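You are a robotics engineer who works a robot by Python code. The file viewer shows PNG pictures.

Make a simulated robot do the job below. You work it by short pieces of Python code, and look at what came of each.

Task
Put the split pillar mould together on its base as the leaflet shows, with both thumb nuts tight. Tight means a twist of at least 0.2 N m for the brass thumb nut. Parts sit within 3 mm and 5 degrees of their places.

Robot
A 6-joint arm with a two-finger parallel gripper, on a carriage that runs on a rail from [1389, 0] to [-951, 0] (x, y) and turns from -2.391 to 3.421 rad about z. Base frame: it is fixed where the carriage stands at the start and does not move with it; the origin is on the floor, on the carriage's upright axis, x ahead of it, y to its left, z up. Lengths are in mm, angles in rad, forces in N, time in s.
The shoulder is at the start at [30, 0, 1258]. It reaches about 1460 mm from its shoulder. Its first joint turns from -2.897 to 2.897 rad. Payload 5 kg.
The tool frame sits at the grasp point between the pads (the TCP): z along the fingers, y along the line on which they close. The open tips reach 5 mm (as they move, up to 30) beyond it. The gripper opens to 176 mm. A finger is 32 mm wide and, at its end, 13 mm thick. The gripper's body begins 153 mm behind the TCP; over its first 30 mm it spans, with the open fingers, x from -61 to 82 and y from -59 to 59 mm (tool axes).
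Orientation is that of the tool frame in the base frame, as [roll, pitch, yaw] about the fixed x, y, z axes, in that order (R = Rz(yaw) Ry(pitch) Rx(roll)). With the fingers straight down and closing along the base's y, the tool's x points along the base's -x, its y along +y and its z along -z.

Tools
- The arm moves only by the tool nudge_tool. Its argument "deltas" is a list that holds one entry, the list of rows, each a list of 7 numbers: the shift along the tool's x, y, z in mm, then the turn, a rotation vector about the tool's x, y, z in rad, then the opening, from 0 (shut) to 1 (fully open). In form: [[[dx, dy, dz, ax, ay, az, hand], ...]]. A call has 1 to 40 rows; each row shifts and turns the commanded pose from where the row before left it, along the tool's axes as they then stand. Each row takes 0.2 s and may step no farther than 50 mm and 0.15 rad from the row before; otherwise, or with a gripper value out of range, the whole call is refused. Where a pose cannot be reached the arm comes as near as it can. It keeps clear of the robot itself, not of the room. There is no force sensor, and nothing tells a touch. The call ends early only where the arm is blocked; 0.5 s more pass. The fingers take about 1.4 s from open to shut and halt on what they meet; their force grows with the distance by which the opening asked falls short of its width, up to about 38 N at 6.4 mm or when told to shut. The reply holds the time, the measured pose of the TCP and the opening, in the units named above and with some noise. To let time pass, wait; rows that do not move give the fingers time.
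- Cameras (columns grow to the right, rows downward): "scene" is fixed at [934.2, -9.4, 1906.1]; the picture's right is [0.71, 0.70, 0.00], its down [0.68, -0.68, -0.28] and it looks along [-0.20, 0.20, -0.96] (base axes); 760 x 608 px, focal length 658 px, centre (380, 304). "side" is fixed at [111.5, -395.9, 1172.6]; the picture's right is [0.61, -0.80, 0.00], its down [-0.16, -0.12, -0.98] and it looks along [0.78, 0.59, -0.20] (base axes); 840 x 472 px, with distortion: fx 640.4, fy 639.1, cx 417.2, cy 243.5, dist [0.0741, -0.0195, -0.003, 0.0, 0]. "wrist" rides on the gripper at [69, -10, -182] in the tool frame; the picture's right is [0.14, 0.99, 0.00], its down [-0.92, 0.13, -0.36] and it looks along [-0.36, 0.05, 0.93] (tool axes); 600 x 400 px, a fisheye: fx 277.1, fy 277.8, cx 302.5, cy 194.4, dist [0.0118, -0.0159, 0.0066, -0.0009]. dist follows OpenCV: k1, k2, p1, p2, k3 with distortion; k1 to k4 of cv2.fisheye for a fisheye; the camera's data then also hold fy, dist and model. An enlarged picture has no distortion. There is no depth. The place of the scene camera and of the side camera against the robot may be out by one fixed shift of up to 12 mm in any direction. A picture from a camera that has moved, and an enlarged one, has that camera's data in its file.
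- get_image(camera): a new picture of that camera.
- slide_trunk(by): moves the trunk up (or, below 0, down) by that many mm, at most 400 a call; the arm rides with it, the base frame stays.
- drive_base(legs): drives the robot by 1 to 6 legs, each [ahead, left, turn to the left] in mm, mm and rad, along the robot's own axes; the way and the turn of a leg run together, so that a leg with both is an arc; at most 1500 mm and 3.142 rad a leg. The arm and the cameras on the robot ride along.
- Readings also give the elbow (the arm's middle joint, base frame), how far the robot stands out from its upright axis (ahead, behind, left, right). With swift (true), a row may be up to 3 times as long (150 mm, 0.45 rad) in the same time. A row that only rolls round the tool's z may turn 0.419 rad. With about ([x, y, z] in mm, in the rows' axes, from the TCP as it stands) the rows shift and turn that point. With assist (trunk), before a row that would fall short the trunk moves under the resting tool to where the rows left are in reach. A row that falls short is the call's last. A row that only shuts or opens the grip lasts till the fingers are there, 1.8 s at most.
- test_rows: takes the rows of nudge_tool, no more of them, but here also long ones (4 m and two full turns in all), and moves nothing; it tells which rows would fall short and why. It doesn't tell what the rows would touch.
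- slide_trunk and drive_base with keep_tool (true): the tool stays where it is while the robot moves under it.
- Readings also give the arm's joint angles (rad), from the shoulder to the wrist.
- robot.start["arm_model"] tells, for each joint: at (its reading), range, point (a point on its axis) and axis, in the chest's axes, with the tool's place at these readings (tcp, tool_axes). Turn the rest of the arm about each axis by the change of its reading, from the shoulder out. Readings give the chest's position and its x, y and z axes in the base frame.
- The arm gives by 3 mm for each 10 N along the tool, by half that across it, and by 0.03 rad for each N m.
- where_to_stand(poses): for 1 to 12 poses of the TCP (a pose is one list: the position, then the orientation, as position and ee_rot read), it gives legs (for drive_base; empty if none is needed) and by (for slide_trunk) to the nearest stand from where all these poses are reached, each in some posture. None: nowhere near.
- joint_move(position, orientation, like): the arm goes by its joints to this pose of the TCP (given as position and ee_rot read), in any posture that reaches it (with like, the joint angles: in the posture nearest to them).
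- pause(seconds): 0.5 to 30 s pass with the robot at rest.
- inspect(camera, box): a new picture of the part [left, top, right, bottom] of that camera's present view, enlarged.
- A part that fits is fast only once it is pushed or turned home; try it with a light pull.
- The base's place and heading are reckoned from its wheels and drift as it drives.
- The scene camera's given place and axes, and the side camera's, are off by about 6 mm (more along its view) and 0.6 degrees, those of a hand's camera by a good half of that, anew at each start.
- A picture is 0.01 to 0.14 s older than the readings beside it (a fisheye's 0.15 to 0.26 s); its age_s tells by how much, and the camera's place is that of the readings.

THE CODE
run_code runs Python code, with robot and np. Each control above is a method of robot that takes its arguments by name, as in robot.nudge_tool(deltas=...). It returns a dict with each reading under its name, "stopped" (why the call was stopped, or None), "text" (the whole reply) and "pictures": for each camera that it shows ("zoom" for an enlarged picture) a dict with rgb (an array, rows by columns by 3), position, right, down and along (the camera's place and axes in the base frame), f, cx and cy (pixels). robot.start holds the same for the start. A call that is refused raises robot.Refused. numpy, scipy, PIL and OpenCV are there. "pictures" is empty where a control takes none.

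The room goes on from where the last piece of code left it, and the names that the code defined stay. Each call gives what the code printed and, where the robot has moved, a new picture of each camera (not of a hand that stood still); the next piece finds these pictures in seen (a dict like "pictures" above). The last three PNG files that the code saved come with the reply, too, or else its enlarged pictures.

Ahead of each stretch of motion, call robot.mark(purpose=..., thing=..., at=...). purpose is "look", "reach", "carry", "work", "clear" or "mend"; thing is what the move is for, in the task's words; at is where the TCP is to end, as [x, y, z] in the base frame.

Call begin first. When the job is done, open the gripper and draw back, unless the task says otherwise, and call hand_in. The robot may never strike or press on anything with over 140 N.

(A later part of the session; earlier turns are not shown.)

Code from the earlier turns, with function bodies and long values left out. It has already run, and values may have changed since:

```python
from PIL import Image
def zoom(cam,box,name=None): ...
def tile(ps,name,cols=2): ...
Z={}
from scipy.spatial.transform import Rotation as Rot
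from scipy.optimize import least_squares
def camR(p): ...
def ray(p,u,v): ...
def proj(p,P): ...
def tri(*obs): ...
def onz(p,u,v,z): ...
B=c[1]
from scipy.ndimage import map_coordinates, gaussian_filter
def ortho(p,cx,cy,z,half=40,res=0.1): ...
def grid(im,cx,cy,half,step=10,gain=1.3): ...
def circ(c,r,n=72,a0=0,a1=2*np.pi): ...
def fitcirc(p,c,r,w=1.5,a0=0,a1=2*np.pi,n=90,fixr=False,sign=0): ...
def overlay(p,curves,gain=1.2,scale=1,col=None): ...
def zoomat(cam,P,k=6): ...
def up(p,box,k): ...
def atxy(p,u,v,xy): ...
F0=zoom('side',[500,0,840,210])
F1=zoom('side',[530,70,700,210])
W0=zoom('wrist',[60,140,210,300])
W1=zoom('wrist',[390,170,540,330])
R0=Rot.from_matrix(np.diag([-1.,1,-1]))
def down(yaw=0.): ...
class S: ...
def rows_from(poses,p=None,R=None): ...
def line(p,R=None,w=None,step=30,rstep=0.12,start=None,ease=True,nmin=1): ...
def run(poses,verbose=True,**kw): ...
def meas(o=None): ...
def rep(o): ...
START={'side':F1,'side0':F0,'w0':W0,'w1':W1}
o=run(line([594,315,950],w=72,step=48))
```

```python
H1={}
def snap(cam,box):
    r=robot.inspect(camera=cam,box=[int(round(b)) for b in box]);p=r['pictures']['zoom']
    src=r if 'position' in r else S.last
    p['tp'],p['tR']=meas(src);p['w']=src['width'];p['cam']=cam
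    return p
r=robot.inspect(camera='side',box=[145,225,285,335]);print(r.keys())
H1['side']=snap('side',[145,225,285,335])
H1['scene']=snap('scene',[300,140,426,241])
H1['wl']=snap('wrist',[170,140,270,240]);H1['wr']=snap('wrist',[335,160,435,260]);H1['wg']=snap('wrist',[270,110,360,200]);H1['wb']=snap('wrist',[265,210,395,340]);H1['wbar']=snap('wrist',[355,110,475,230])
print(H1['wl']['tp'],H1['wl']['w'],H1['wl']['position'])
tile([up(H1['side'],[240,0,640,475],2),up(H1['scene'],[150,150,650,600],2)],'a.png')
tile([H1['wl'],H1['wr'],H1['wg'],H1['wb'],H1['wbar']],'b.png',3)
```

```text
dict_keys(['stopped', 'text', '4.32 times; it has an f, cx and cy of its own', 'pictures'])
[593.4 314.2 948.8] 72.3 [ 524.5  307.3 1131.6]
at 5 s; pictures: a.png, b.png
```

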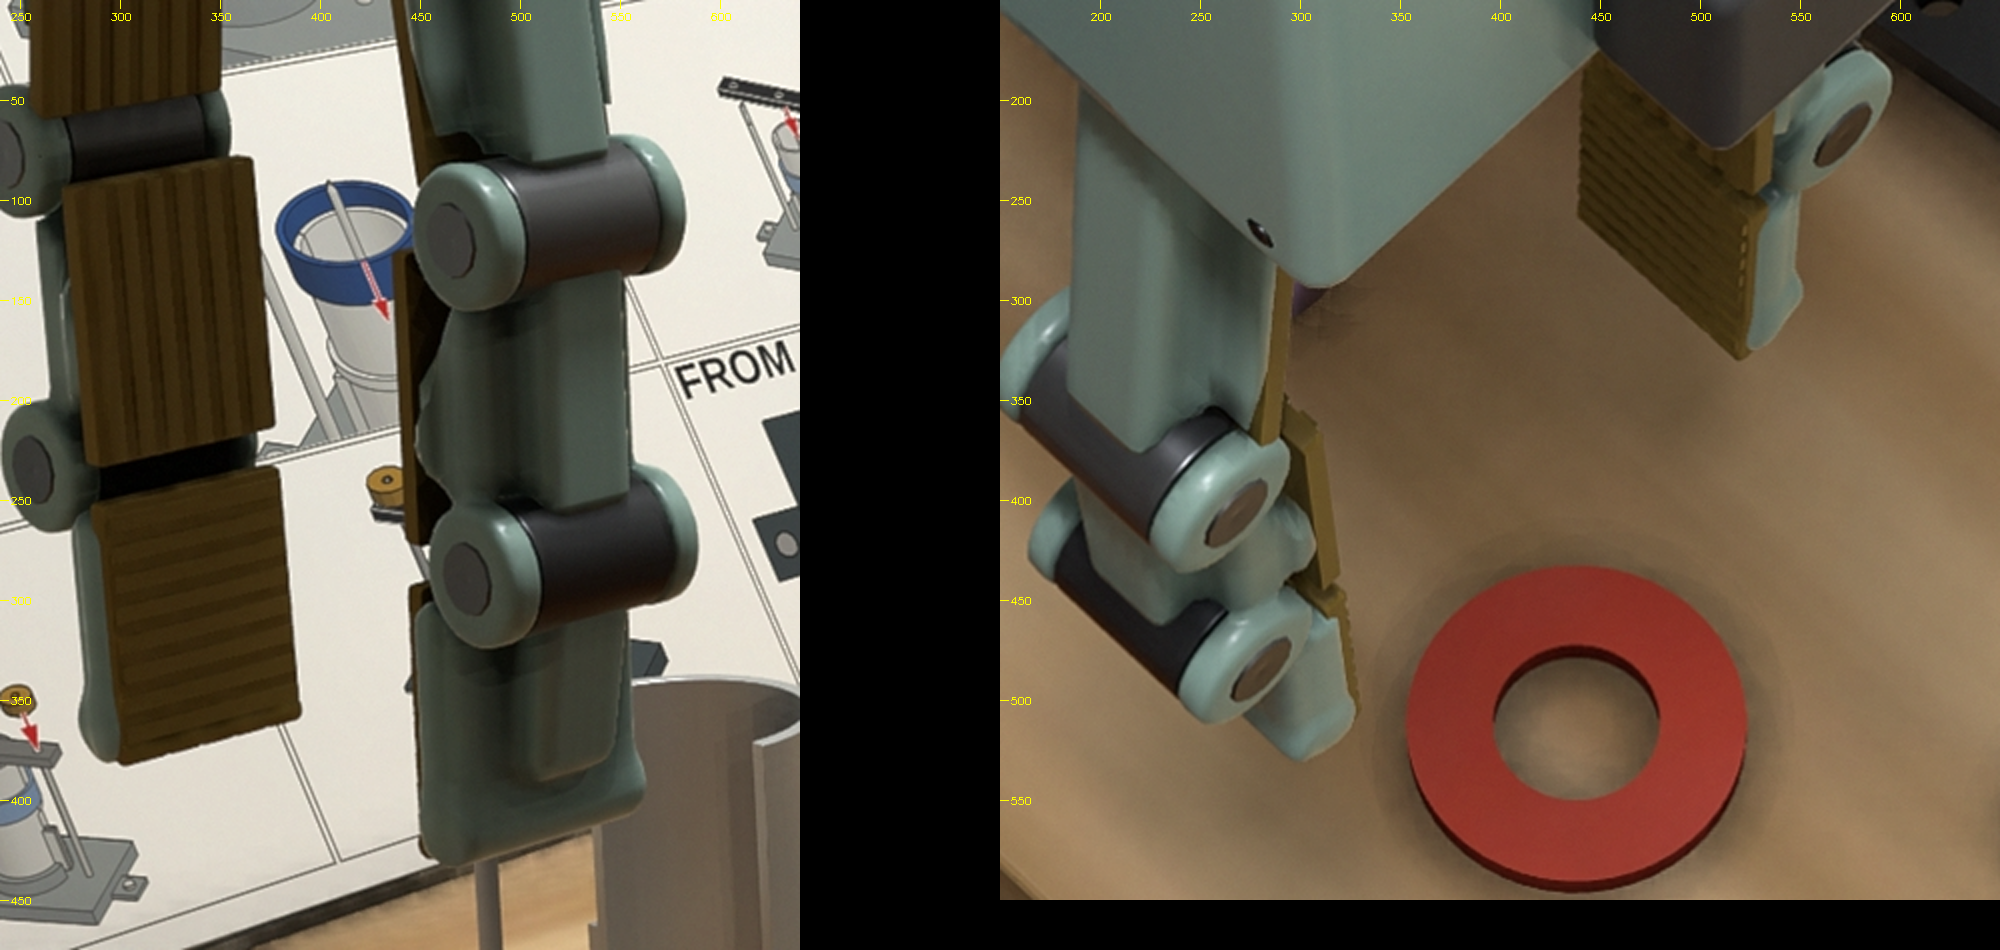

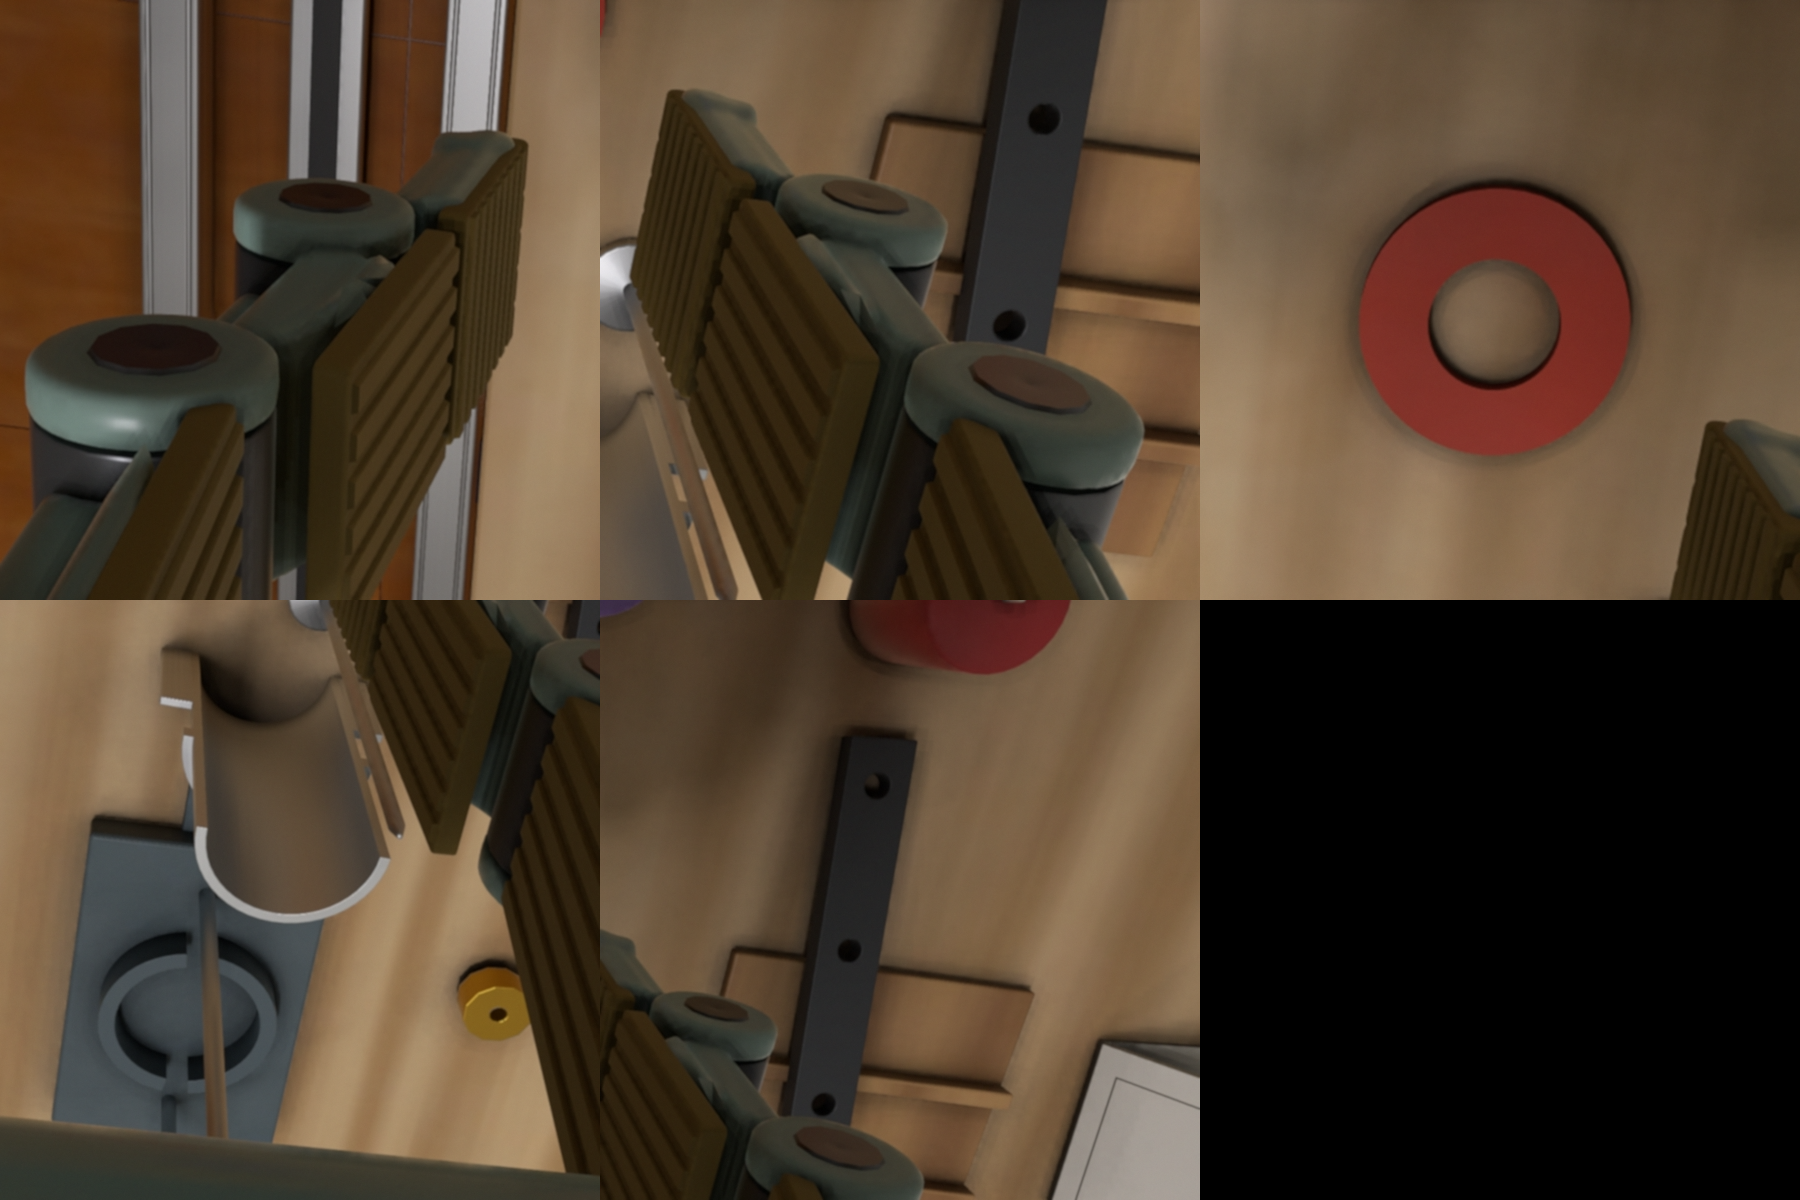

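```python
for k in ('side','side0','scene','w0','w1','wa','wb'):
    START[k]['tp'],START[k]['tR']=meas(robot.start);START[k]['w']=175.9
    START[k]['cam']='side' if k.startswith('side') else 'scene' if k=='scene' else 'wrist'
for k,v in Z.items(): v['cam']='scene' if abs(v['position'][2]-1906.1)<1 else 'side'
B['cam']='scene'
def uz(u,v,l,t,k,ox=0,oy=0): return (l+(u-ox+.5)/k-.5,t+(v-oy+.5)/k-.5)
OBS=[] # (pic,name,u,v,sigma px, stop)
def ob(p,name,u,v,s=1.0,stop=None): OBS.append((p,name,u,v,s,stop))
# world points
for n,os_ in {
 'postLt':[(B,312,41),(Z['d4'],121,156),(START['wb'],467,316,2)],
 'postRt':[(B,598,298),(Z['d4'],381,92),(START['wb'],358,460,2)],
 'gasket':[(Z['s1'],*proj(Z['s1'],[594.13,315.5,801.6])[0]),(Z['d3'],565,392),(START['wa'],224,287),(H1['wg'],295,324)],
 'pint':[(Z['s1'],423,133),(Z['dh1t'],213,70),(START['wa'],505,451,2),(H1['wb'],400,234)],
 'h1n':[(Z['s1'],389,346),(Z['dh1t'],417,204),(H1['wb'],201,228)],
 'h1f':[(Z['s1'],520,235),(Z['dh1t'],298,167),(H1['wb'],385,260)],
 'nutB':[(Z['sn2'],385,301),(Z['dh1t'],475,298),(H1['wb'],498,414),(START['wb'],348,275)],
 'nutA':[(Z['s4'],144,256),(Z['dn1'],415.5,219)],
 'ring':[(Z['s4'],537,359),(Z['dn1'],472.5,110)],
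 'barL':[(Z['s2'],108,118),(H1['wbar'],277,185),(START['wa'],447,249)],
 'barM':[(Z['s2'],233,203),(Z['d3'],302,233),(H1['wbar'],249,350),(START['wa'],416,325)],
 'barR':[(Z['s2'],361,290),(Z['d3'],447,159),(H1['wbar'],223,504),(START['wa'],386,398)],
 'h2n':[(Z['s3'],425,304),(Z['dh2'],450,104)],'h2f':[(Z['s3'],608,333),(Z['dh2'],474,71)],
 'screwL':[(B,176,127),(Z['d1'],474,294),(START['wa'],143,493,1.5),(START['wb'],235,160,1.5)],
}.items():
    for o_ in os_: ob(o_[0],n,o_[1],o_[2],o_[3] if len(o_)>3 else 1.0,stop=None if o_[0]['cam']!='wrist' else ('S' if o_[0]['w']>170 else 'H1'))
# finger points: (kind, sx, sy) in tool axes
sd=lambda u,v:uz(u,v,240,0,2);sc=lambda u,v:uz(u,v,150,150,2,1000)
for p,n,uv,s,st in [(H1['side'],('U',1,-1),sd(452,240),1,'H1'),(H1['side'],('L',1,-1),sd(467,578),1,'H1'),(H1['side'],('L',1,1),sd(33,471),1,'H1'),
  (H1['side'],('P',1,1),sd(128,764),2,'H1'),(H1['side'],('P',-1,1),sd(300,715),2,'H1'),
  (H1['scene'],('U',-1,-1),sc(1238,511),1,'H1'),(H1['scene'],('L',-1,-1),sc(1260,671),1,'H1'),(H1['scene'],('L',-1,1),sc(1843,136),1,'H1'),
  (H1['scene'],('P',1,1),sc(1578,215),2,'H1'),(H1['scene'],('P',-1,1),sc(1741,360),2,'H1'),
  (H1['wl'],('L',1,-1),(325,197),1.5,'H1'),(H1['wl'],('U',1,-1),(154,345),2,'H1'),(H1['wl'],('P',1,-1),(528,141),3,'H1'),
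  (H1['wr'],('L',1,1),(265,196),1.5,'H1'),(H1['wr'],('U',1,1),(431,384),2,'H1'),(H1['wr'],('P',1,1),(67,91),3,'H1'),
  (START['side'],('U',1,1),(363,81),1,'S'),(START['side'],('L',1,1),(357,274),1,'S'),
  (START['scene'],('U',-1,1),(520,380),1,'S'),(START['scene'],('L',-1,1),(613,403),1,'S'),
  (START['w0'],('U',1,-1),(187,232),2,'S'),(START['w0'],('L',1,-1),(386,151),1.5,'S'),(START['w1'],('U',1,1),(359,271),2,'S'),(START['w1'],('L',1,1),(194,161),1.5,'S')]:
    ob(p,n,uv[0],uv[1],s,st)
CAL={}
def fixcam(p,cal=None,dpose=None):
    cal=cal or CAL;q=dict(p)
    if p['cam']=='wrist':
        tp,tR=p['tp'],p['tR']
        # mount in tool axes (nominal, from the start data)
        if dpose is not None: tp=tp+dpose[:3];tR=Rot.from_rotvec(dpose[3:])*tR
        d=cal['wrist'];q['position']=tp+tR.apply(WM_p+d[:3]);M=tR.as_matrix()@Rot.from_rotvec(d[3:]).as_matrix()@WM_R
    else:
        d=cal[p['cam']];q['position']=p['position']+d[:3];M=Rot.from_rotvec(d[3:]).as_matrix()@camR(p).T
    q['right'],q['down'],q['along']=M.T;return q
for p in (START['w0'],H1['wl']):
    print(p['tR'].inv().apply(p['position']-p['tp']),(p['tR'].inv().as_matrix()@camR(p).T).round(4).tolist())
WM_p=np.array([69.2,-9.5,-181.9]);WM_R=Rot.from_matrix(np.mean([p['tR'].inv().as_matrix()@camR(p).T for p in (START['w0'],H1['wl'])],0)).as_matrix()
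def fpt(n,w,g,zt):
    k,sx,sy=n
    if k=='P': return np.array([sx*g[0],sy*(w/2+g[5]),zt])
    return np.array([sx*g[1],sy*(w/2+g[2]),zt-(g[3] if k=='L' else g[4])])
def BA(verbose=True):
    names=sorted({o[1] for o in OBS if isinstance(o[1],str)});stops=sorted({o[5] for o in OBS if o[5]})
    P0=[tri(*[(o[0],o[2],o[3]) for o in OBS if o[1]==n])[0] for n in names]
    x0=np.concatenate([np.zeros(21),[16,17,15,42,88,0],np.tile([0,0,0,0,0,0,25.,0],len(stops)),np.ravel(P0)])
    def un(x):
        cal={'scene':np.r_[x[0:3]+x[18:21],x[3:6]*1e-3],'side':np.r_[x[6:9]+x[18:21],x[9:12]*1e-3],'wrist':np.r_[x[12:15],x[15:18]*1e-3]}
        st={s:x[27+8*i:35+8*i] for i,s in enumerate(stops)}
        return cal,x[21:27],st,dict(zip(names,x[27+8*len(stops):].reshape(-1,3)))
    def f(x):
        cal,g,st,P=un(x);r=[];cache={}
        for p,n,u,v,s,stop in OBS:
            dp=np.r_[st[stop][:3],st[stop][3:6]*1e-3] if stop else None
            key=(id(p),stop)
            if key not in cache: cache[key]=fixcam(p,cal,dp)
            q=cache[key]
            X=P[n] if isinstance(n,str) else p['tp']+dp[:3]+(Rot.from_rotvec(dp[3:])*p['tR']).apply(fpt(n,p['w']+st[stop][7],g,st[stop][6]))
            r+=list((proj(q,X)[0]-(u,v))/s)
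        r+=list(x[0:3]/5)+list(x[3:6]/8)+list(x[6:9]/5)+list(x[9:12]/8)+list(x[12:15]/3)+list(x[15:18]/5)+list(x[18:21]/6)
        for s in stops: r+=list(st[s][:3]/0.3)+list(st[s][3:6]/1.)+[st[s][7]/0.4,(st[s][6]-25)/30]
        r+=[(st['S'][6]-5)/0.7,g[5]/0.5]
        return np.array(r)
    s=least_squares(f,x0,loss='soft_l1',f_scale=1.5)
    cal,g,st,P=un(s.x);CAL.update(cal);S.g=g;S.st=st;S.P=P
    r=s.fun[:2*len(OBS)].reshape(-1,2)
    cov=np.linalg.inv(s.jac.T@s.jac);sg=np.sqrt(np.diag(cov))[27+8*len(stops):].reshape(-1,3)
    if verbose:
        print('rms',r.std())
        for o,e in zip(OBS,r):
            if np.abs(e).max()>2: print('  big',o[1],o[0]['cam'],o[5],e)
        for k,v in cal.items(): print(k,v[:3],v[3:]*1e3)
        print('finger',g)
        for k,v in st.items(): print(k,v)
        for (k,v),e in zip(P.items(),sg): print(k,v,'+-',e)
BA()
```

```text
[  69.21   -9.2  -181.69] [[0.1368, -0.9236, -0.3582], [0.9906, 0.1273, 0.0502], [-0.0007, -0.3617, 0.9323]]
[  68.53   -7.96 -182.9 ] [[0.1374, -0.9237, -0.3575], [0.9905, 0.1279, 0.0502], [-0.0007, -0.361, 0.9326]]
rms 1.096584947853637
  big nutB scene None [-0.08  2.04]
  big ('L', 1, -1) side H1 [2.12 0.99]
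  big ('U', 1, -1) wrist H1 [6.23 2.66]
  big ('U', 1, 1) wrist H1 [-4.54 -0.94]
  big ('L', 1, 1) side S [-2.2   0.37]
  big ('U', -1, 1) scene S [-2.77  2.39]
  big ('L', -1, 1) scene S [ 4.03 -2.2 ]
  big ('L', 1, -1) wrist S [-2.6  -0.32]
scene [ 2.58  7.76 15.6 ] [ 3.55 -2.73 -0.88]
side [-4.64  2.84  5.2 ] [ 1.73 -0.49  2.12]
wrist [ 2.77 -0.04 -5.08] [-5.05  9.1  -2.77]
finger [15.57 17.   18.68 44.45 94.68  0.71]
H1 [-0.04 -0.06  0.03  0.97 -0.13  0.11 29.2   0.46]
S [ 0.04  0.05 -0.04 -1.22  0.09 -0.48  5.28 -0.21]
barL [550.87 457.01 807.87] +- [0.57 0.68 1.32]
barM [600.17 460.69 814.03] +- [0.53 0.6  1.16]
barR [649.7  464.01 820.68] +- [0.52 0.6  1.17]
gasket [595.49 332.09 802.31] +- [0.54 0.47 1.09]
h1f [691.65 386.29 897.51] +- [0.44 0.47 1.09]
h1n [688.78 336.99 897.52] +- [0.43 0.45 1.07]
h2f [1019.92  498.81  896.39] +- [0.74 0.95 1.73]
h2n [979.93 470.75 896.27] +- [0.68 0.86 1.62]
nutA [978.6  324.13 812.11] +- [0.71 0.8  1.55]
nutB [815.75 472.   812.19] +- [0.61 0.7  1.35]
pint [660.66 376.71 931.07] +- [0.41 0.43 1.06]
postLt [778.35 354.91 937.7 ] +- [0.46 0.52 1.15]
postRt [878.19 354.95 937.39] +- [0.53 0.62 1.3 ]
ring [1075.33  378.52  814.52] +- [0.81 0.97 1.81]
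screwL [746.55 355.1  804.33] +- [0.58 0.62 1.24]
at 5 s; pictures: none, as the robot has not moved
```

```python
print(S.last['pictures']['wrist']['position'])
for i in range(6):
    r=robot.get_image(camera='wrist')
    print(r.get('clock'),r.get('position'),r.get('ee_rot'),r.get('width'),r['pictures']['wrist']['position'],r['pictures']['wrist']['along']*1000)
print(r['text'])
for i in range(3):
    p=snap('wrist',[270,110,360,200]);print(p['position'],p['along']*1000,p['cx'],p['cy'],p['f'])
```

```text
Traceback (most recent call last):
  File "code13", line 2, in <module>
    print(S.last['pictures']['wrist']['position'])
          ~~~~~~~~~~~~~~~~~~^^^^^^^^^
KeyError: 'wrist'
at 5 s; pictures: none, as the robot has not moved
```

```python
print(seen['wrist']['position'])
for i in range(6):
    r=robot.get_image(camera='wrist')
    print(r.get('clock'),r.get('position'),r.get('ee_rot'),r.get('width'),r['pictures']['wrist']['position'],r['pictures']['wrist']['along']*1000)
print(r['text'])
for i in range(3):
    p=snap('wrist',[270,110,360,200]);print(p['position'],p['along']*1000,p['cx'],p['cy'],p['f'])
```

```text
[ 524.5  307.3 1131.6]
None None None None [ 524.5  307.3 1131.6] [ 359.4   44.8 -932.1]
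None None None None [ 524.5  307.3 1131.6] [ 359.4   44.8 -932.1]
None None None None [ 524.5  307.3 1131.6] [ 359.4   44.8 -932.1]
None None None None [ 524.5  307.3 1131.6] [ 359.4   44.8 -932.1]
None None None None [ 524.5  307.3 1131.6] [ 359.4   44.8 -932.1]
None None None None [ 524.5  307.3 1131.6] [ 359.4   44.8 -932.1]
taken
[ 524.5  307.3 1131.6] [ 359.4   44.8 -932.1] 214.8 563.6 1772.0
[ 524.5  307.3 1131.6] [ 359.4   44.8 -932.1] 214.8 563.6 1772.0
[ 524.5  307.3 1131.6] [ 359.4   44.8 -932.1] 214.8 563.6 1772.0
at 5 s; pictures: 066_zoom.png, 067_zoom.png, 068_zoom.png
```

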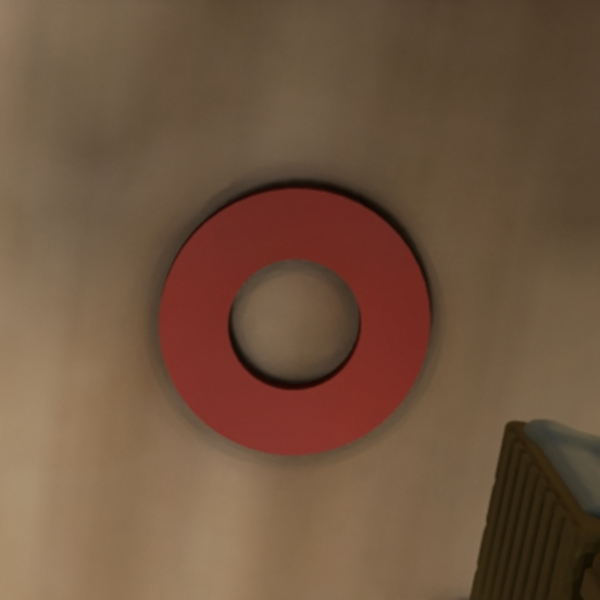

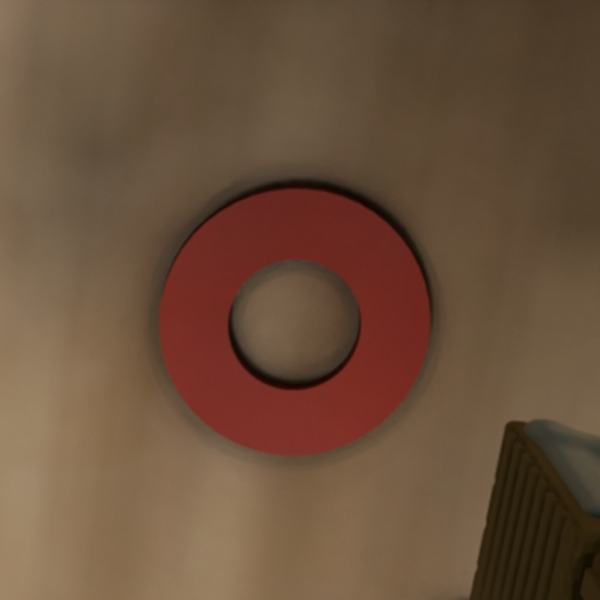

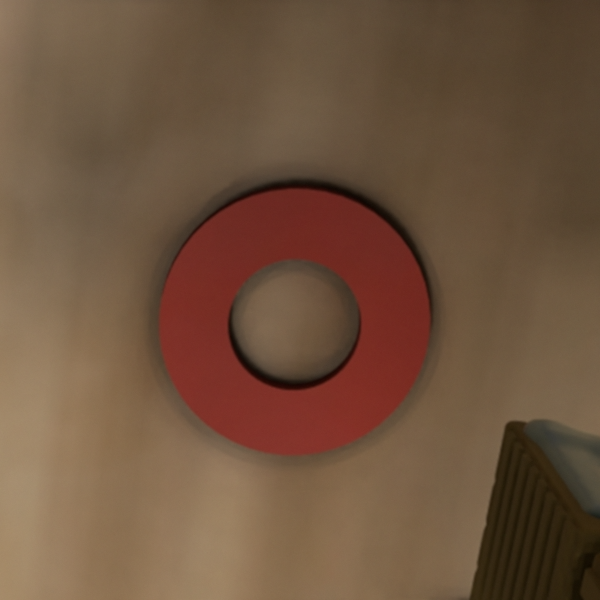

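```python
WM_p=np.array([69.1,-9.6,-182.4])
WM_R=Rot.from_matrix(np.array(robot.start['arm_model']['tool_axes']).T.T@camR(robot.start['pictures']['wrist']).T).as_matrix()
def toolpose(wp):
    R=Rot.from_matrix(camR(wp).T@WM_R.T);return wp['position']-R.apply(WM_p),R
def now():
    wp=robot.get_image(camera='wrist')['pictures']['wrist'];S.tp,S.tR=toolpose(wp);S.wp=wp;return S.tp,S.tR
def snap(cam,box):
    p=robot.inspect(camera=cam,box=[int(round(b)) for b in box])['pictures']['zoom']
    p['tp'],p['tR']=(toolpose(p) if cam=='wrist' else (S.tp,S.tR));p['w']=S.last['width'];p['cam']=cam
    return p
def rep(o):
    p,R=meas(o);tp,tR=now()
    print('t',o['clock'],'cmd',S.p,'true',tp,'err',tp-S.p,'rot(mrad)',1000*(tR*S.R.inv()).as_rotvec(),'| read-true',p-tp,'w',o['width'],'j',o['joint angles'])
rep(S.last)
for p in H1.values(): p['tp'],p['tR']=S.tp,S.tR
for p in START.values(): p['tp'],p['tR']=toolpose(robot.start['pictures']['wrist'])
def fpt(n,w,g,zt,tilt=0):
    k,sx,sy=n
    if k=='P': return np.array([sx*g[0],sy*(w/2+g[5]),zt])
    d=g[3] if k=='L' else g[4]
    return np.array([sx*g[1],sy*(w/2+g[2]+tilt*d/100),zt-d])
NS=9
def BA(verbose=True):
    names=sorted({o[1] for o in OBS if isinstance(o[1],str)});stops=sorted({o[5] for o in OBS if o[5]})
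    P0=[S.P[n] if n in S.P else tri(*[(fixcam(o[0]),o[2],o[3]) for o in OBS if o[1]==n])[0] for n in names]
    x0=np.concatenate([np.zeros(21),[16,17,18,44,94,0],np.tile([0,0,0,0,0,0,25.,0,0],len(stops)),np.ravel(P0)])
    def un(x):
        cal={'scene':np.r_[x[0:3]+x[18:21],x[3:6]*1e-3],'side':np.r_[x[6:9]+x[18:21],x[9:12]*1e-3],'wrist':np.r_[x[12:15],x[15:18]*1e-3]}
        st={s:x[27+NS*i:27+NS*(i+1)] for i,s in enumerate(stops)}
        return cal,x[21:27],st,dict(zip(names,x[27+NS*len(stops):].reshape(-1,3)))
    def f(x):
        cal,g,st,P=un(x);r=[];cache={}
        for p,n,u,v,s,stop in OBS:
            dp=np.r_[st[stop][:3],st[stop][3:6]*1e-3] if stop else None
            key=(id(p),stop)
            if key not in cache: cache[key]=fixcam(p,cal,dp)
            q=cache[key]
            X=P[n] if isinstance(n,str) else p['tp']+dp[:3]+(Rot.from_rotvec(dp[3:])*p['tR']).apply(fpt(n,p['w']+st[stop][7],g,st[stop][6],st[stop][8]))
            r+=list((proj(q,X)[0]-(u,v))/s)
        r+=list(x[0:3]/5)+list(x[3:6]/8)+list(x[6:9]/5)+list(x[9:12]/8)+list(x[12:15]/3)+list(x[15:18]/5)+list(x[18:21]/6)
        for s in stops: r+=list(st[s][:3]/0.15)+list(st[s][3:6]/0.3)+[st[s][7]/0.5,(st[s][6]-25)/30,st[s][8]/2]
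        r+=[(st['S'][6]-5)/0.7,g[5]/0.5]
        return np.array(r)
    s=least_squares(f,x0,loss='soft_l1',f_scale=1.5)
    cal,g,st,P=un(s.x);CAL.update(cal);S.g=g;S.st=st;S.P=P
    r=s.fun[:2*len(OBS)].reshape(-1,2)
    cov=np.linalg.inv(s.jac.T@s.jac);sg=np.sqrt(np.diag(cov))[27+NS*len(stops):].reshape(-1,3)
    if verbose:
        print('rms',r.std())
        for o,e in zip(OBS,r):
            if np.abs(e).max()>2: print('  big',o[1],o[0]['cam'],o[5],e)
        for k,v in cal.items(): print(k,v[:3],v[3:]*1e3)
        print('finger',g)
        for k,v in st.items(): print(k,v)
        for (k,v),e in zip(P.items(),sg): print(k,v,'+-',e)
BA()
```

```text
t 4.8 cmd [594. 315. 950.] true [593.85 315.86 949.24] err [-0.15  0.86 -0.76] rot(mrad) [-5.13 -1.29 -1.5 ] | read-true [-0.45 -1.66 -0.44] w 72.3 j [-0.511, 0.719, 0.0, 2.117, -0.016, 0.307, 0.529]
rms 0.6172838265087277
  big gasket wrist S [2.11 1.81]
  big nutB scene None [-0.23  2.27]
scene [ 1.92  6.64 16.33] [ 5.79 -4.1  -1.16]
side [-4.59  3.45  3.97] [ 3.56 -1.06  2.04]
wrist [ 3.36  0.02 -4.77] [-5.6   7.78 -1.9 ]
finger [15.58 17.08 17.24 44.52 94.52  0.66]
H1 [-0.01 -0.02 -0.    0.04 -0.05 -0.01 29.4   0.52  2.76]
S [ 0.01  0.02  0.   -0.03  0.05 -0.02  5.27 -0.19  2.27]
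barL [551.47 458.94 807.97] +- [0.42 0.5  1.24]
barM [600.84 462.53 814.35] +- [0.38 0.43 1.09]
barR [650.4  465.83 821.04] +- [0.38 0.42 1.11]
gasket [596.11 333.79 802.42] +- [0.41 0.29 1.05]
h1f [692.31 387.95 897.86] +- [0.33 0.32 1.04]
h1n [689.45 338.57 897.8 ] +- [0.33 0.33 1.02]
h2f [1020.91  500.58  897.09] +- [0.59 0.72 1.58]
h2n [980.86 472.47 896.91] +- [0.54 0.65 1.48]
nutA [979.59 325.87 812.41] +- [0.57 0.61 1.44]
nutB [816.64 473.8  812.69] +- [0.47 0.48 1.25]
pint [661.26 378.35 931.41] +- [0.3  0.31 1.01]
postLt [778.99 356.37 938.09] +- [0.36 0.4  1.09]
postRt [878.92 356.42 937.84] +- [0.43 0.48 1.22]
ring [1076.45  380.33  814.96] +- [0.65 0.75 1.66]
screwL [747.35 356.87 804.55] +- [0.46 0.48 1.18]
at 5 s; pictures: none, as the robot has not moved
```

```python
fc=fixcam
def T(*obs): return tri(*[(fc(p),u,v) for p,u,v in obs])
def ztip(w): return 30-(91.4-np.sqrt(91.4**2-(w/2-25.5)**2))
print('h1 tab bot', T((Z['s1'],349,496),(Z['dh1b'],1297-840,846-475)))
print('h2 tab bot', T((Z['s3'],277,1000-608),(Z['dh2'],1291-840,407)))
print('base corner', T((B,866-760,257),(Z['db'],354,424)),T((B,864-760,264),(Z['db'],354,463)))
print('postL bot',T((B,1017-760,193),(Z['db'],287,362)),'postR bot',T((B,1273-760,426),(Z['db'],544,266)))
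print('socket top',T((B,1085-760,222),(Z['db'],339,297)),T((B,1245-760,361),(Z['db'],490,241)))
g=S.P['gasket'][:2];d=g-fc(Z['d3'])['position'][:2];d/=np.linalg.norm(d)
print('gasket',atxy(fc(Z['d3']),565,912-475,g-25.9*d),atxy(fc(Z['d3']),566,927-475,g-25.9*d))
for p in (Z['s1'],H1['wg']): print('gasket',fitcirc(fc(p),S.P['gasket'],25.8,w=.8),fitcirc(fc(p),S.P['gasket'],12.7,w=.8))
print('socket',fitcirc(fc(Z['b']),[829,356.4,822.3],26.6,w=.8),fitcirc(fc(Z['b']),[829,356.4,822.3],32.6,w=.8))
print('ring',fitcirc(fc(Z['s4']),S.P['ring'],26.5,w=.8),fitcirc(fc(Z['s4']),S.P['ring'],29.7,w=.8))
m=(S.P['h1n']+S.P['h1f'])/2
print('h1',fitcirc(fc(Z['s1']),m,25.7,w=.8,a0=-1.55,a1=1.45),fitcirc(fc(Z['s1']),m,23,w=.8,a0=-1.55,a1=1.45))
print('h1 w',fitcirc(fc(H1['wb']),m,25.7,w=.8,a0=-1.55,a1=1.45),fitcirc(fc(H1['wb']),m,23,w=.8,a0=-1.55,a1=1.45))
print('pinfoot',T((Z['s1'],398,316),(Z['dh1b'],235,338)),fitcirc(fc(Z['s1']),[661,378.5,802.4],11.8,w=1))
Z['gs']=snap('side',[170,365,260,425])
tile([overlay(fc(Z['gs']),[circ(S.P['gasket'],25.9),circ(S.P['gasket']-[0,0,4],25.9)]),overlay(fc(Z['db']),[circ([829,356.4,822.3],26.6),circ([829,356.4,822.3],32.6),circ([829,356.4,810.3],32.6)])],'a.png')
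```

```text
h1 tab bot (array([690.06, 328.64, 797.51]), [0.0, 0.0])
h2 tab bot (array([971.53, 466.77, 798.16]), [0.2, 0.2])
base corner (array([760.86, 312.04, 808.7 ]), [0.2, 0.2]) (array([760.52, 312.74, 798.06]), [0.2, 0.2])
postL bot (array([779.04, 356.99, 810.2 ]), [0.2, 0.2]) postR bot (array([879.3 , 357.37, 809.71]), [0.3, 0.3])
socket top (array([800.98, 360.18, 821.88]), [0.3, 0.3]) (array([861.62, 361.99, 821.22]), [0.1, 0.1])
gasket [581.07 312.69 801.54] [581.07 312.69 797.44]
gasket (array([596.1 , 333.73, 802.42]), 25.98, 0.04) (array([596.08, 333.75, 802.42]), 12.77, 0.04)
gasket (array([596.32, 333.76, 802.42]), 26.0, 0.04) (array([596.32, 333.74, 802.42]), 12.73, 0.04)
socket (array([829.28, 356.71, 822.3 ]), 26.9, 0.09) (array([829.28, 356.69, 822.3 ]), 32.89, 0.06)
ring (array([1076.18,  380.28,  814.96]), 26.61, 0.06) (array([1076.17,  380.23,  814.96]), 30.09, 0.04)
h1 (array([689.77, 363.4 , 897.83]), 25.94, 0.04) (array([689.87, 363.41, 897.83]), 23.17, 0.05)
h1 w (array([690.1 , 363.45, 897.83]), 25.87, 0.05) (array([689.99, 363.44, 897.83]), 22.97, 0.05)
pinfoot (array([661.72, 378.94, 803.02]), [0.1, 0.1]) (array([661.42, 378.77, 802.4 ]), 11.85, 0.1)
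at 5 s; pictures: a.png
```

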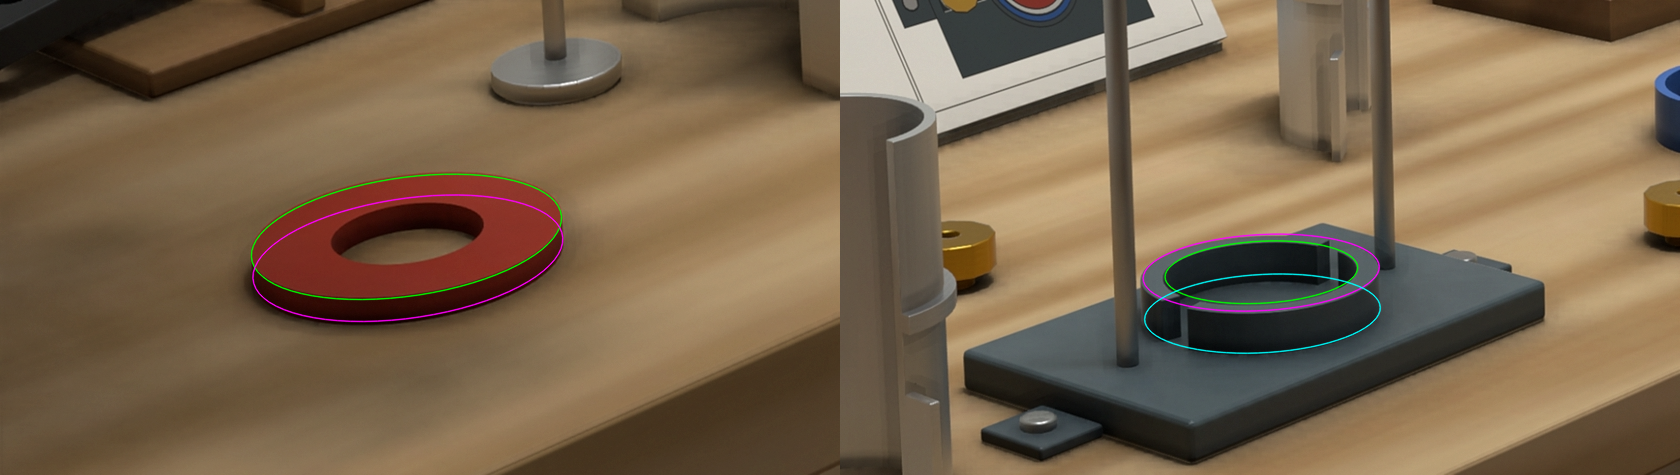

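```python
robot.mark(purpose='reach',thing='red gasket',at=[596.3,333.7,830])
o=run(line([596.3,333.0,836],w=64,step=35))
def boxat(cam,P,k=6,wp=None):
    p=robot.start['pictures'][cam] if cam!='wrist' else S.wp
    q=dict(p);q['cam']=cam;q['tp'],q['tR']=S.tp,S.tR
    u,v=proj(fc(q),P)[0];h,w=p['rgb'].shape[:2]
    bw,bh=(w/k,h/k) if cam!='wrist' else (600/k,600/k)
    l=np.clip(u-bw/2,0,w-bw);t=np.clip(v-bh/2,0,h-bh)
    return [l,t,l+bw,t+bh]
def look(cam,P,k=6): return snap(cam,boxat(cam,P,k))
def fingers(w=None,tp=None,tR=None):
    w=S.last['width'] if w is None else w;tp=S.tp if tp is None else tp;tR=tR or S.tR;zt=ztip(w);cs=[]
    for sy in (-1,1):
        cs.append(tp+tR.apply([[-16,sy*w/2,zt-36],[-16,sy*w/2,zt],[16,sy*w/2,zt],[16,sy*w/2,zt-36]]))
        for sx in (-1,1):
            for k in 'LU': cs.append(tp+tR.apply([fpt((k,sx,sy),w,S.g,zt,2.5)]))
    return cs
H2={'side':look('side',[596,334,830],4.5),'scene':look('scene',[596,334,830]),'w':look('wrist',[596,334,802],4.5),'wl':snap('wrist',[170,140,270,240]),'wr':snap('wrist',[335,160,435,260])}
cs=fingers()+[circ(S.P['gasket'],26)]
tile([overlay(fc(H2[k]),cs,col=(0,255,0)) for k in ('side','scene','w','wl')],'a.png')
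```

```text
t 6.5 cmd [596.3 333.  836. ] true [596.65 334.19 834.74] err [ 0.35  1.19 -1.26] rot(mrad) [-1.96 -0.8  -0.8 ] | read-true [ 0.65 -1.29  1.06] w 64.7 j [-0.532, 0.901, 0.0, 2.079, -0.012, 0.162, 0.546]
at 7 s; pictures: scene, wrist, side, a.png
```

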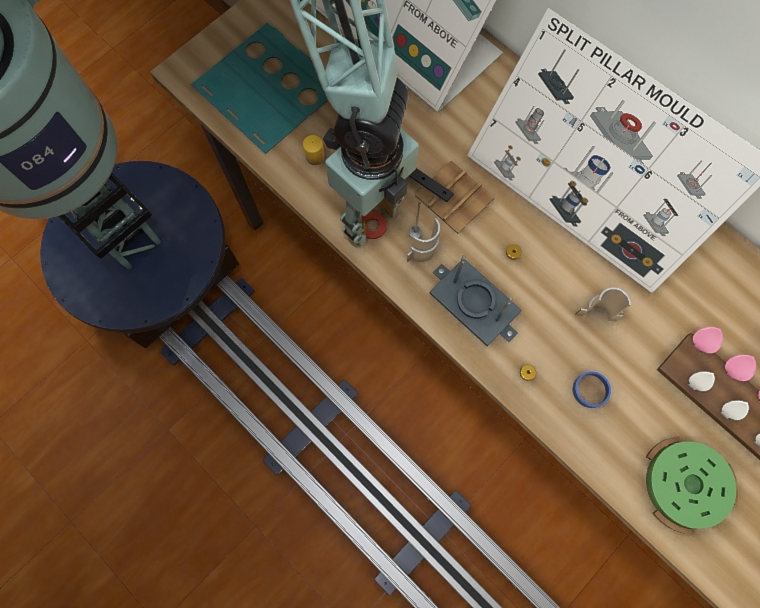

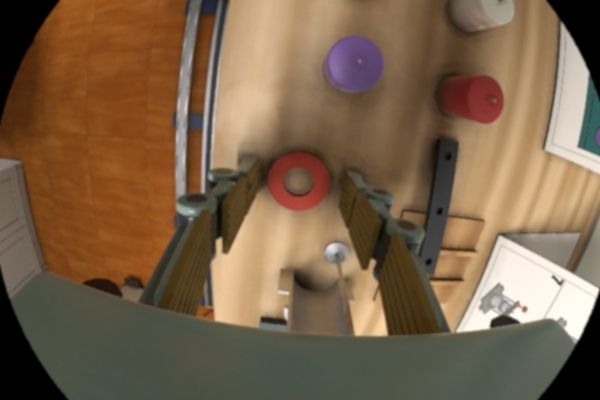

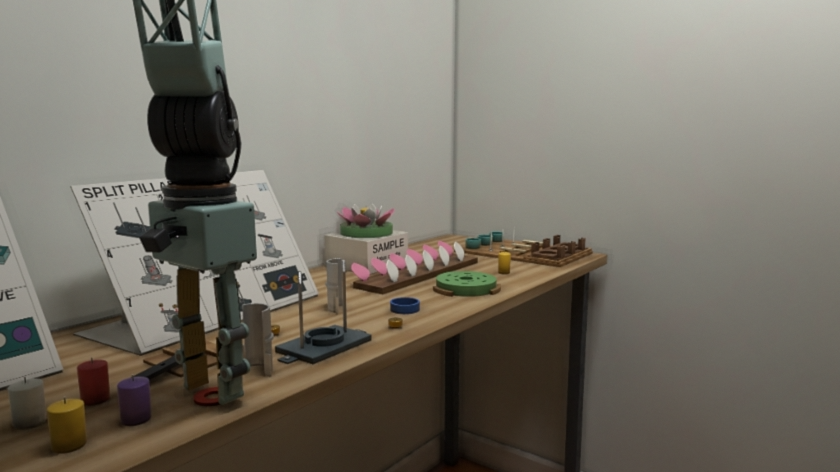

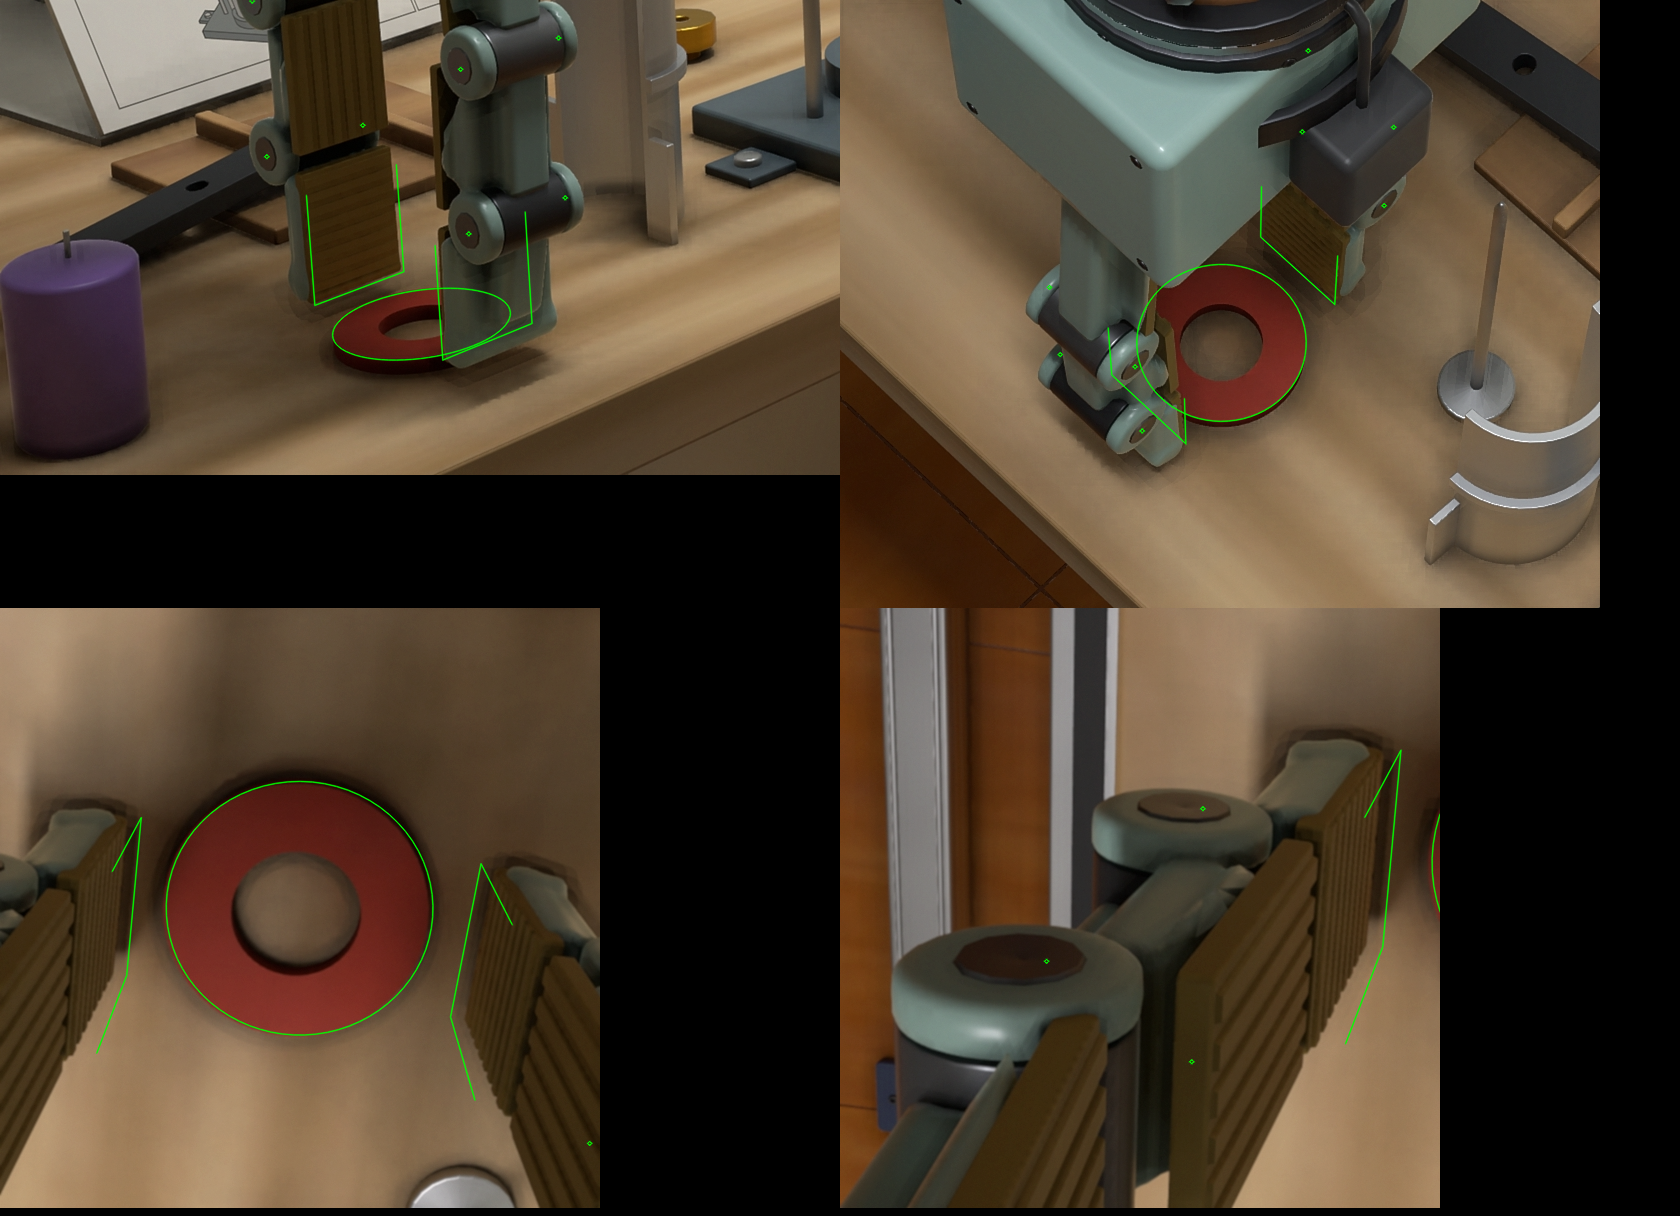

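```python
def capfit(p,n,w=None,guess=None):
    # centre of a knuckle cap: fit a circle in the cap's plane, return pixel
    q=fc(p);w=p['w'] if w is None else w
    c=p['tp']+p['tR'].apply(fpt(n,w,S.g,ztip(w),2.5))
    ax=p['tR'].apply([1,0,0]);e1=p['tR'].apply([0,1,0]);e2=p['tR'].apply([0,0,1])
    if guess is not None:
        o,d=ray(q,*guess);c=o+d*np.dot(c-o,ax)/np.dot(d,ax)
    g=[gaussian_filter(p['rgb'][...,k].astype(float),0.8) for k in range(3)];r=6.0;wd=1.6
    for it in range(3):
        pts=[]
        for a in np.linspace(0,2*np.pi,48,endpoint=False):
            rs=np.linspace(r-wd,r+wd,41);dd=np.cos(a)*e1+np.sin(a)*e2;uv=proj(q,c+np.outer(rs,dd))
            pr=np.array([map_coordinates(gk,[uv[:,1],uv[:,0]],order=1) for gk in g])
            s=np.gradient(pr[1]+0.5*pr[2]-0.5*pr[0]);k=np.argmax(s);pts.append([rs[k]*np.cos(a),rs[k]*np.sin(a)])
        pts=np.array(pts);s=least_squares(lambda z:np.hypot(*(pts-z[:2]).T)-z[2],[0,0,r],loss='cauchy',f_scale=.2)
        c=c+s.x[0]*e1+s.x[1]*e2;r=s.x[2];wd=1.0
    return proj(q,c)[0],round(r,2),round(float(np.median(np.abs(s.fun))),2)
for k,n,gs in [('side',('L',1,1),(265,157)),('side',('U',1,-1),(460,70)),('side',('L',1,-1),(467,234)),('scene',('U',-1,-1),(292,367)),('scene',('L',-1,-1),(300,431)),('wl',('L',1,-1),(344,199)),('wl',('U',1,-1),(180,352)),('wr',('L',1,1),None),('wr',('U',1,1),None)]:
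    uv,r,e=capfit(H2[k],n,guess=gs);print(k,n,gs,uv,r,e)
    ob(H2[k],n,uv[0],uv[1],1.0 if k in('side','scene') else 1.5,'H2')
c_,r_,e_=fitcirc(fc(H2['w']),S.P['gasket'],12.75,w=1);print(c_,r_,e_,fitcirc(fc(H2['w']),S.P['gasket'],26,w=1))
ob(H2['w'],'gasket',*proj(fc(H2['w']),c_)[0],0.7,'H2')
H2['wbar']=look('wrist',S.P['barM'],4);H2['wpin']=look('wrist',[675,365,810],6)
def addcirc(p,name,r,stop,s=1.0,w=1.0,**kw):
    c_,r_,e_=fitcirc(fc(p),S.P[name],r,w=w,**kw);print(name,p['cam'],c_-S.P[name],r_,e_);ob(p,name,*proj(fc(p),c_)[0],s,stop)
for n in ('barL','barM'): addcirc(H2['wbar'],n,3.7,'H2')
BA()
tile([overlay(fc(H2['wbar']),[circ(S.P[n],3.7) for n in ('barL','barM','barR')]),H2['wpin']],'a.png')
```

```text
side ('L', 1, 1) (265, 157) [265.59 153.61] 5.54 0.13
side ('U', 1, -1) (460, 70) [459.26  65.78] 5.55 0.14
side ('L', 1, -1) (467, 234) [466.99 230.49] 5.55 0.11
scene ('U', -1, -1) (292, 367) [295.07 364.68] 5.75 0.24
scene ('L', -1, -1) (300, 431) [302.62 429.12] 5.6 0.28
wl ('L', 1, -1) (344, 199) [344.01 199.17] 5.75 0.16
wl ('U', 1, -1) (180, 352) [180.69 350.48] 5.67 0.17
wr ('L', 1, 1) None [248.66 193.83] 5.76 0.19
wr ('U', 1, 1) None [407.44 379.33] 5.71 0.16
[596.5  333.13 802.42] 12.69 0.04 (array([596.48, 333.13, 802.42]), 25.92, 0.04)
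barL wrist [ 0.59 -0.99  0.  ] 3.67 0.11
barM wrist [ 0.48 -1.14  0.  ] 3.57 0.11
rms 0.8971121832290466
  big gasket wrist S [2.21 1.89]
  big ('L', -1, 1) scene H1 [ 2.17 -1.16]
  big ('L', 1, 1) side H2 [-4.37 -1.64]
  big ('U', -1, -1) scene H2 [-2.44  1.51]
  big ('L', 1, -1) wrist H2 [3.65 0.42]
  big ('L', 1, 1) wrist H2 [-3.72 -0.56]
scene [ 2.32  7.18 16.21] [ 4.86 -3.77 -0.96]
side [-4.63  3.58  3.95] [ 3.43 -1.23  1.58]
wrist [ 3.24  0.11 -4.5 ] [-5.48  7.7  -1.86]
finger [15.56 17.24 17.47 44.6  94.52  0.74]
H1 [ 0.11 -0.51 -0.04  0.04 -0.11 -0.07 29.28  0.18  2.51]
H2 [-0.13  0.33  0.02 -0.08  0.01  0.03 28.64  0.98  3.42]
S [ 0.01  0.02  0.02 -0.    0.06 -0.01  5.27 -0.69  2.  ]
barL [551.8  458.   808.39] +- [0.3  0.58 1.18]
barM [601.01 461.66 814.57] +- [0.29 0.5  1.05]
barR [650.48 465.09 821.23] +- [0.32 0.52 1.06]
gasket [596.34 333.41 802.52] +- [0.28 0.35 1.01]
h1f [692.36 387.36 897.96] +- [0.3  0.43 1.  ]
h1n [689.5  338.02 897.89] +- [0.3  0.43 0.99]
h2f [1020.81  499.78  897.28] +- [0.6  0.78 1.39]
h2n [980.8  471.72 897.08] +- [0.55 0.71 1.32]
nutA [979.53 325.2  812.63] +- [0.54 0.64 1.28]
nutB [816.59 473.06 812.88] +- [0.43 0.56 1.15]
pint [661.34 377.78 931.47] +- [0.29 0.42 0.98]
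postLt [779.05 355.81 938.18] +- [0.36 0.48 1.03]
postRt [878.95 355.84 937.95] +- [0.43 0.54 1.12]
ring [1076.32  379.59  815.19] +- [0.63 0.77 1.45]
screwL [747.38 356.17 804.76] +- [0.39 0.54 1.12]
at 7 s; pictures: a.png
```

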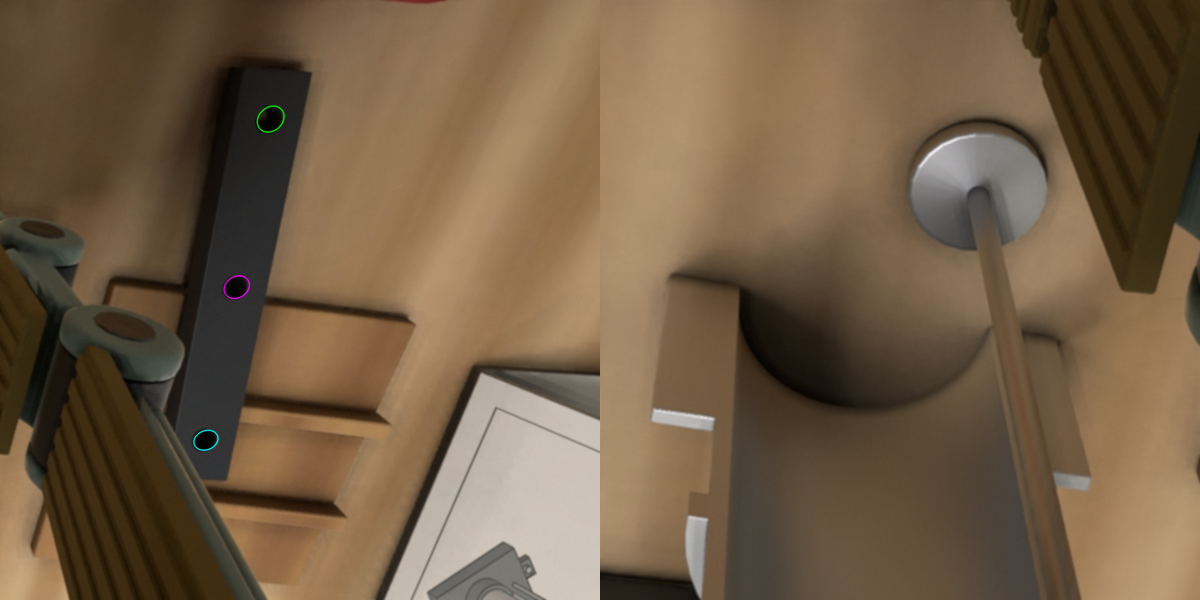

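```python
print({k:H2[k]['age_s'] for k in H2})
S.last=robot.pause(seconds=0.5);rep(S.last)
H3={'side':look('side',[596,334,830],4.5),'scene':look('scene',[596,334,830]),'w':look('wrist',[596,334,802],4.5),'wl':snap('wrist',[170,140,270,240]),'wr':snap('wrist',[335,160,435,260]),'wbar':look('wrist',S.P['barM'],4)}
for k,n,gs in [('side',('L',1,1),(265,157)),('side',('U',1,-1),(460,70)),('side',('L',1,-1),(467,234)),('scene',('U',-1,-1),(292,367)),('scene',('L',-1,-1),(300,431)),('wl',('L',1,-1),None),('wl',('U',1,-1),None),('wr',('L',1,1),None),('wr',('U',1,1),None)]:
    uv,r,e=capfit(H3[k],n,guess=gs);print(k,n,uv,r,e)
print(fitcirc(fc(H3['w']),S.P['gasket'],26,w=1),fitcirc(fc(H2['w']),S.P['gasket'],26,w=1))
Image.fromarray(H3['side']['rgb']).save('a.png')
```

```text
{'side': 0.075, 'scene': 0.071, 'w': 0.211, 'wl': 0.211, 'wr': 0.211, 'wbar': 0.211, 'wpin': 0.211}
t 7.0 cmd [596.3 333.  836. ] true [596.55 334.04 834.74] err [ 0.25  1.04 -1.26] rot(mrad) [-1.83 -0.81 -0.4 ] | read-true [ 0.65 -1.24  1.06] w 64.7 j [-0.532, 0.901, 0.0, 2.079, -0.012, 0.162, 0.546]
side ('L', 1, 1) [267.27 153.65] 5.57 0.13
side ('U', 1, -1) [461.26  65.99] 5.54 0.1
side ('L', 1, -1) [469.05 230.74] 5.53 0.1
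scene ('U', -1, -1) [290.77 365.03] 5.62 0.26
scene ('L', -1, -1) [298.8  429.43] 5.75 0.35
wl ('L', 1, -1) [360.25 198.65] 6.62 0.35
wl ('U', 1, -1) [209.96 352.98] 5.62 0.16
wr ('L', 1, 1) [227.97 190.35] 5.72 0.19
wr ('U', 1, 1) [379.93 374.63] 5.67 0.16
(array([596.23, 333.21, 802.52]), 25.86, 0.04) (array([596.5 , 333.17, 802.52]), 25.87, 0.04)
at 7 s; pictures: scene, wrist, side, a.png
```

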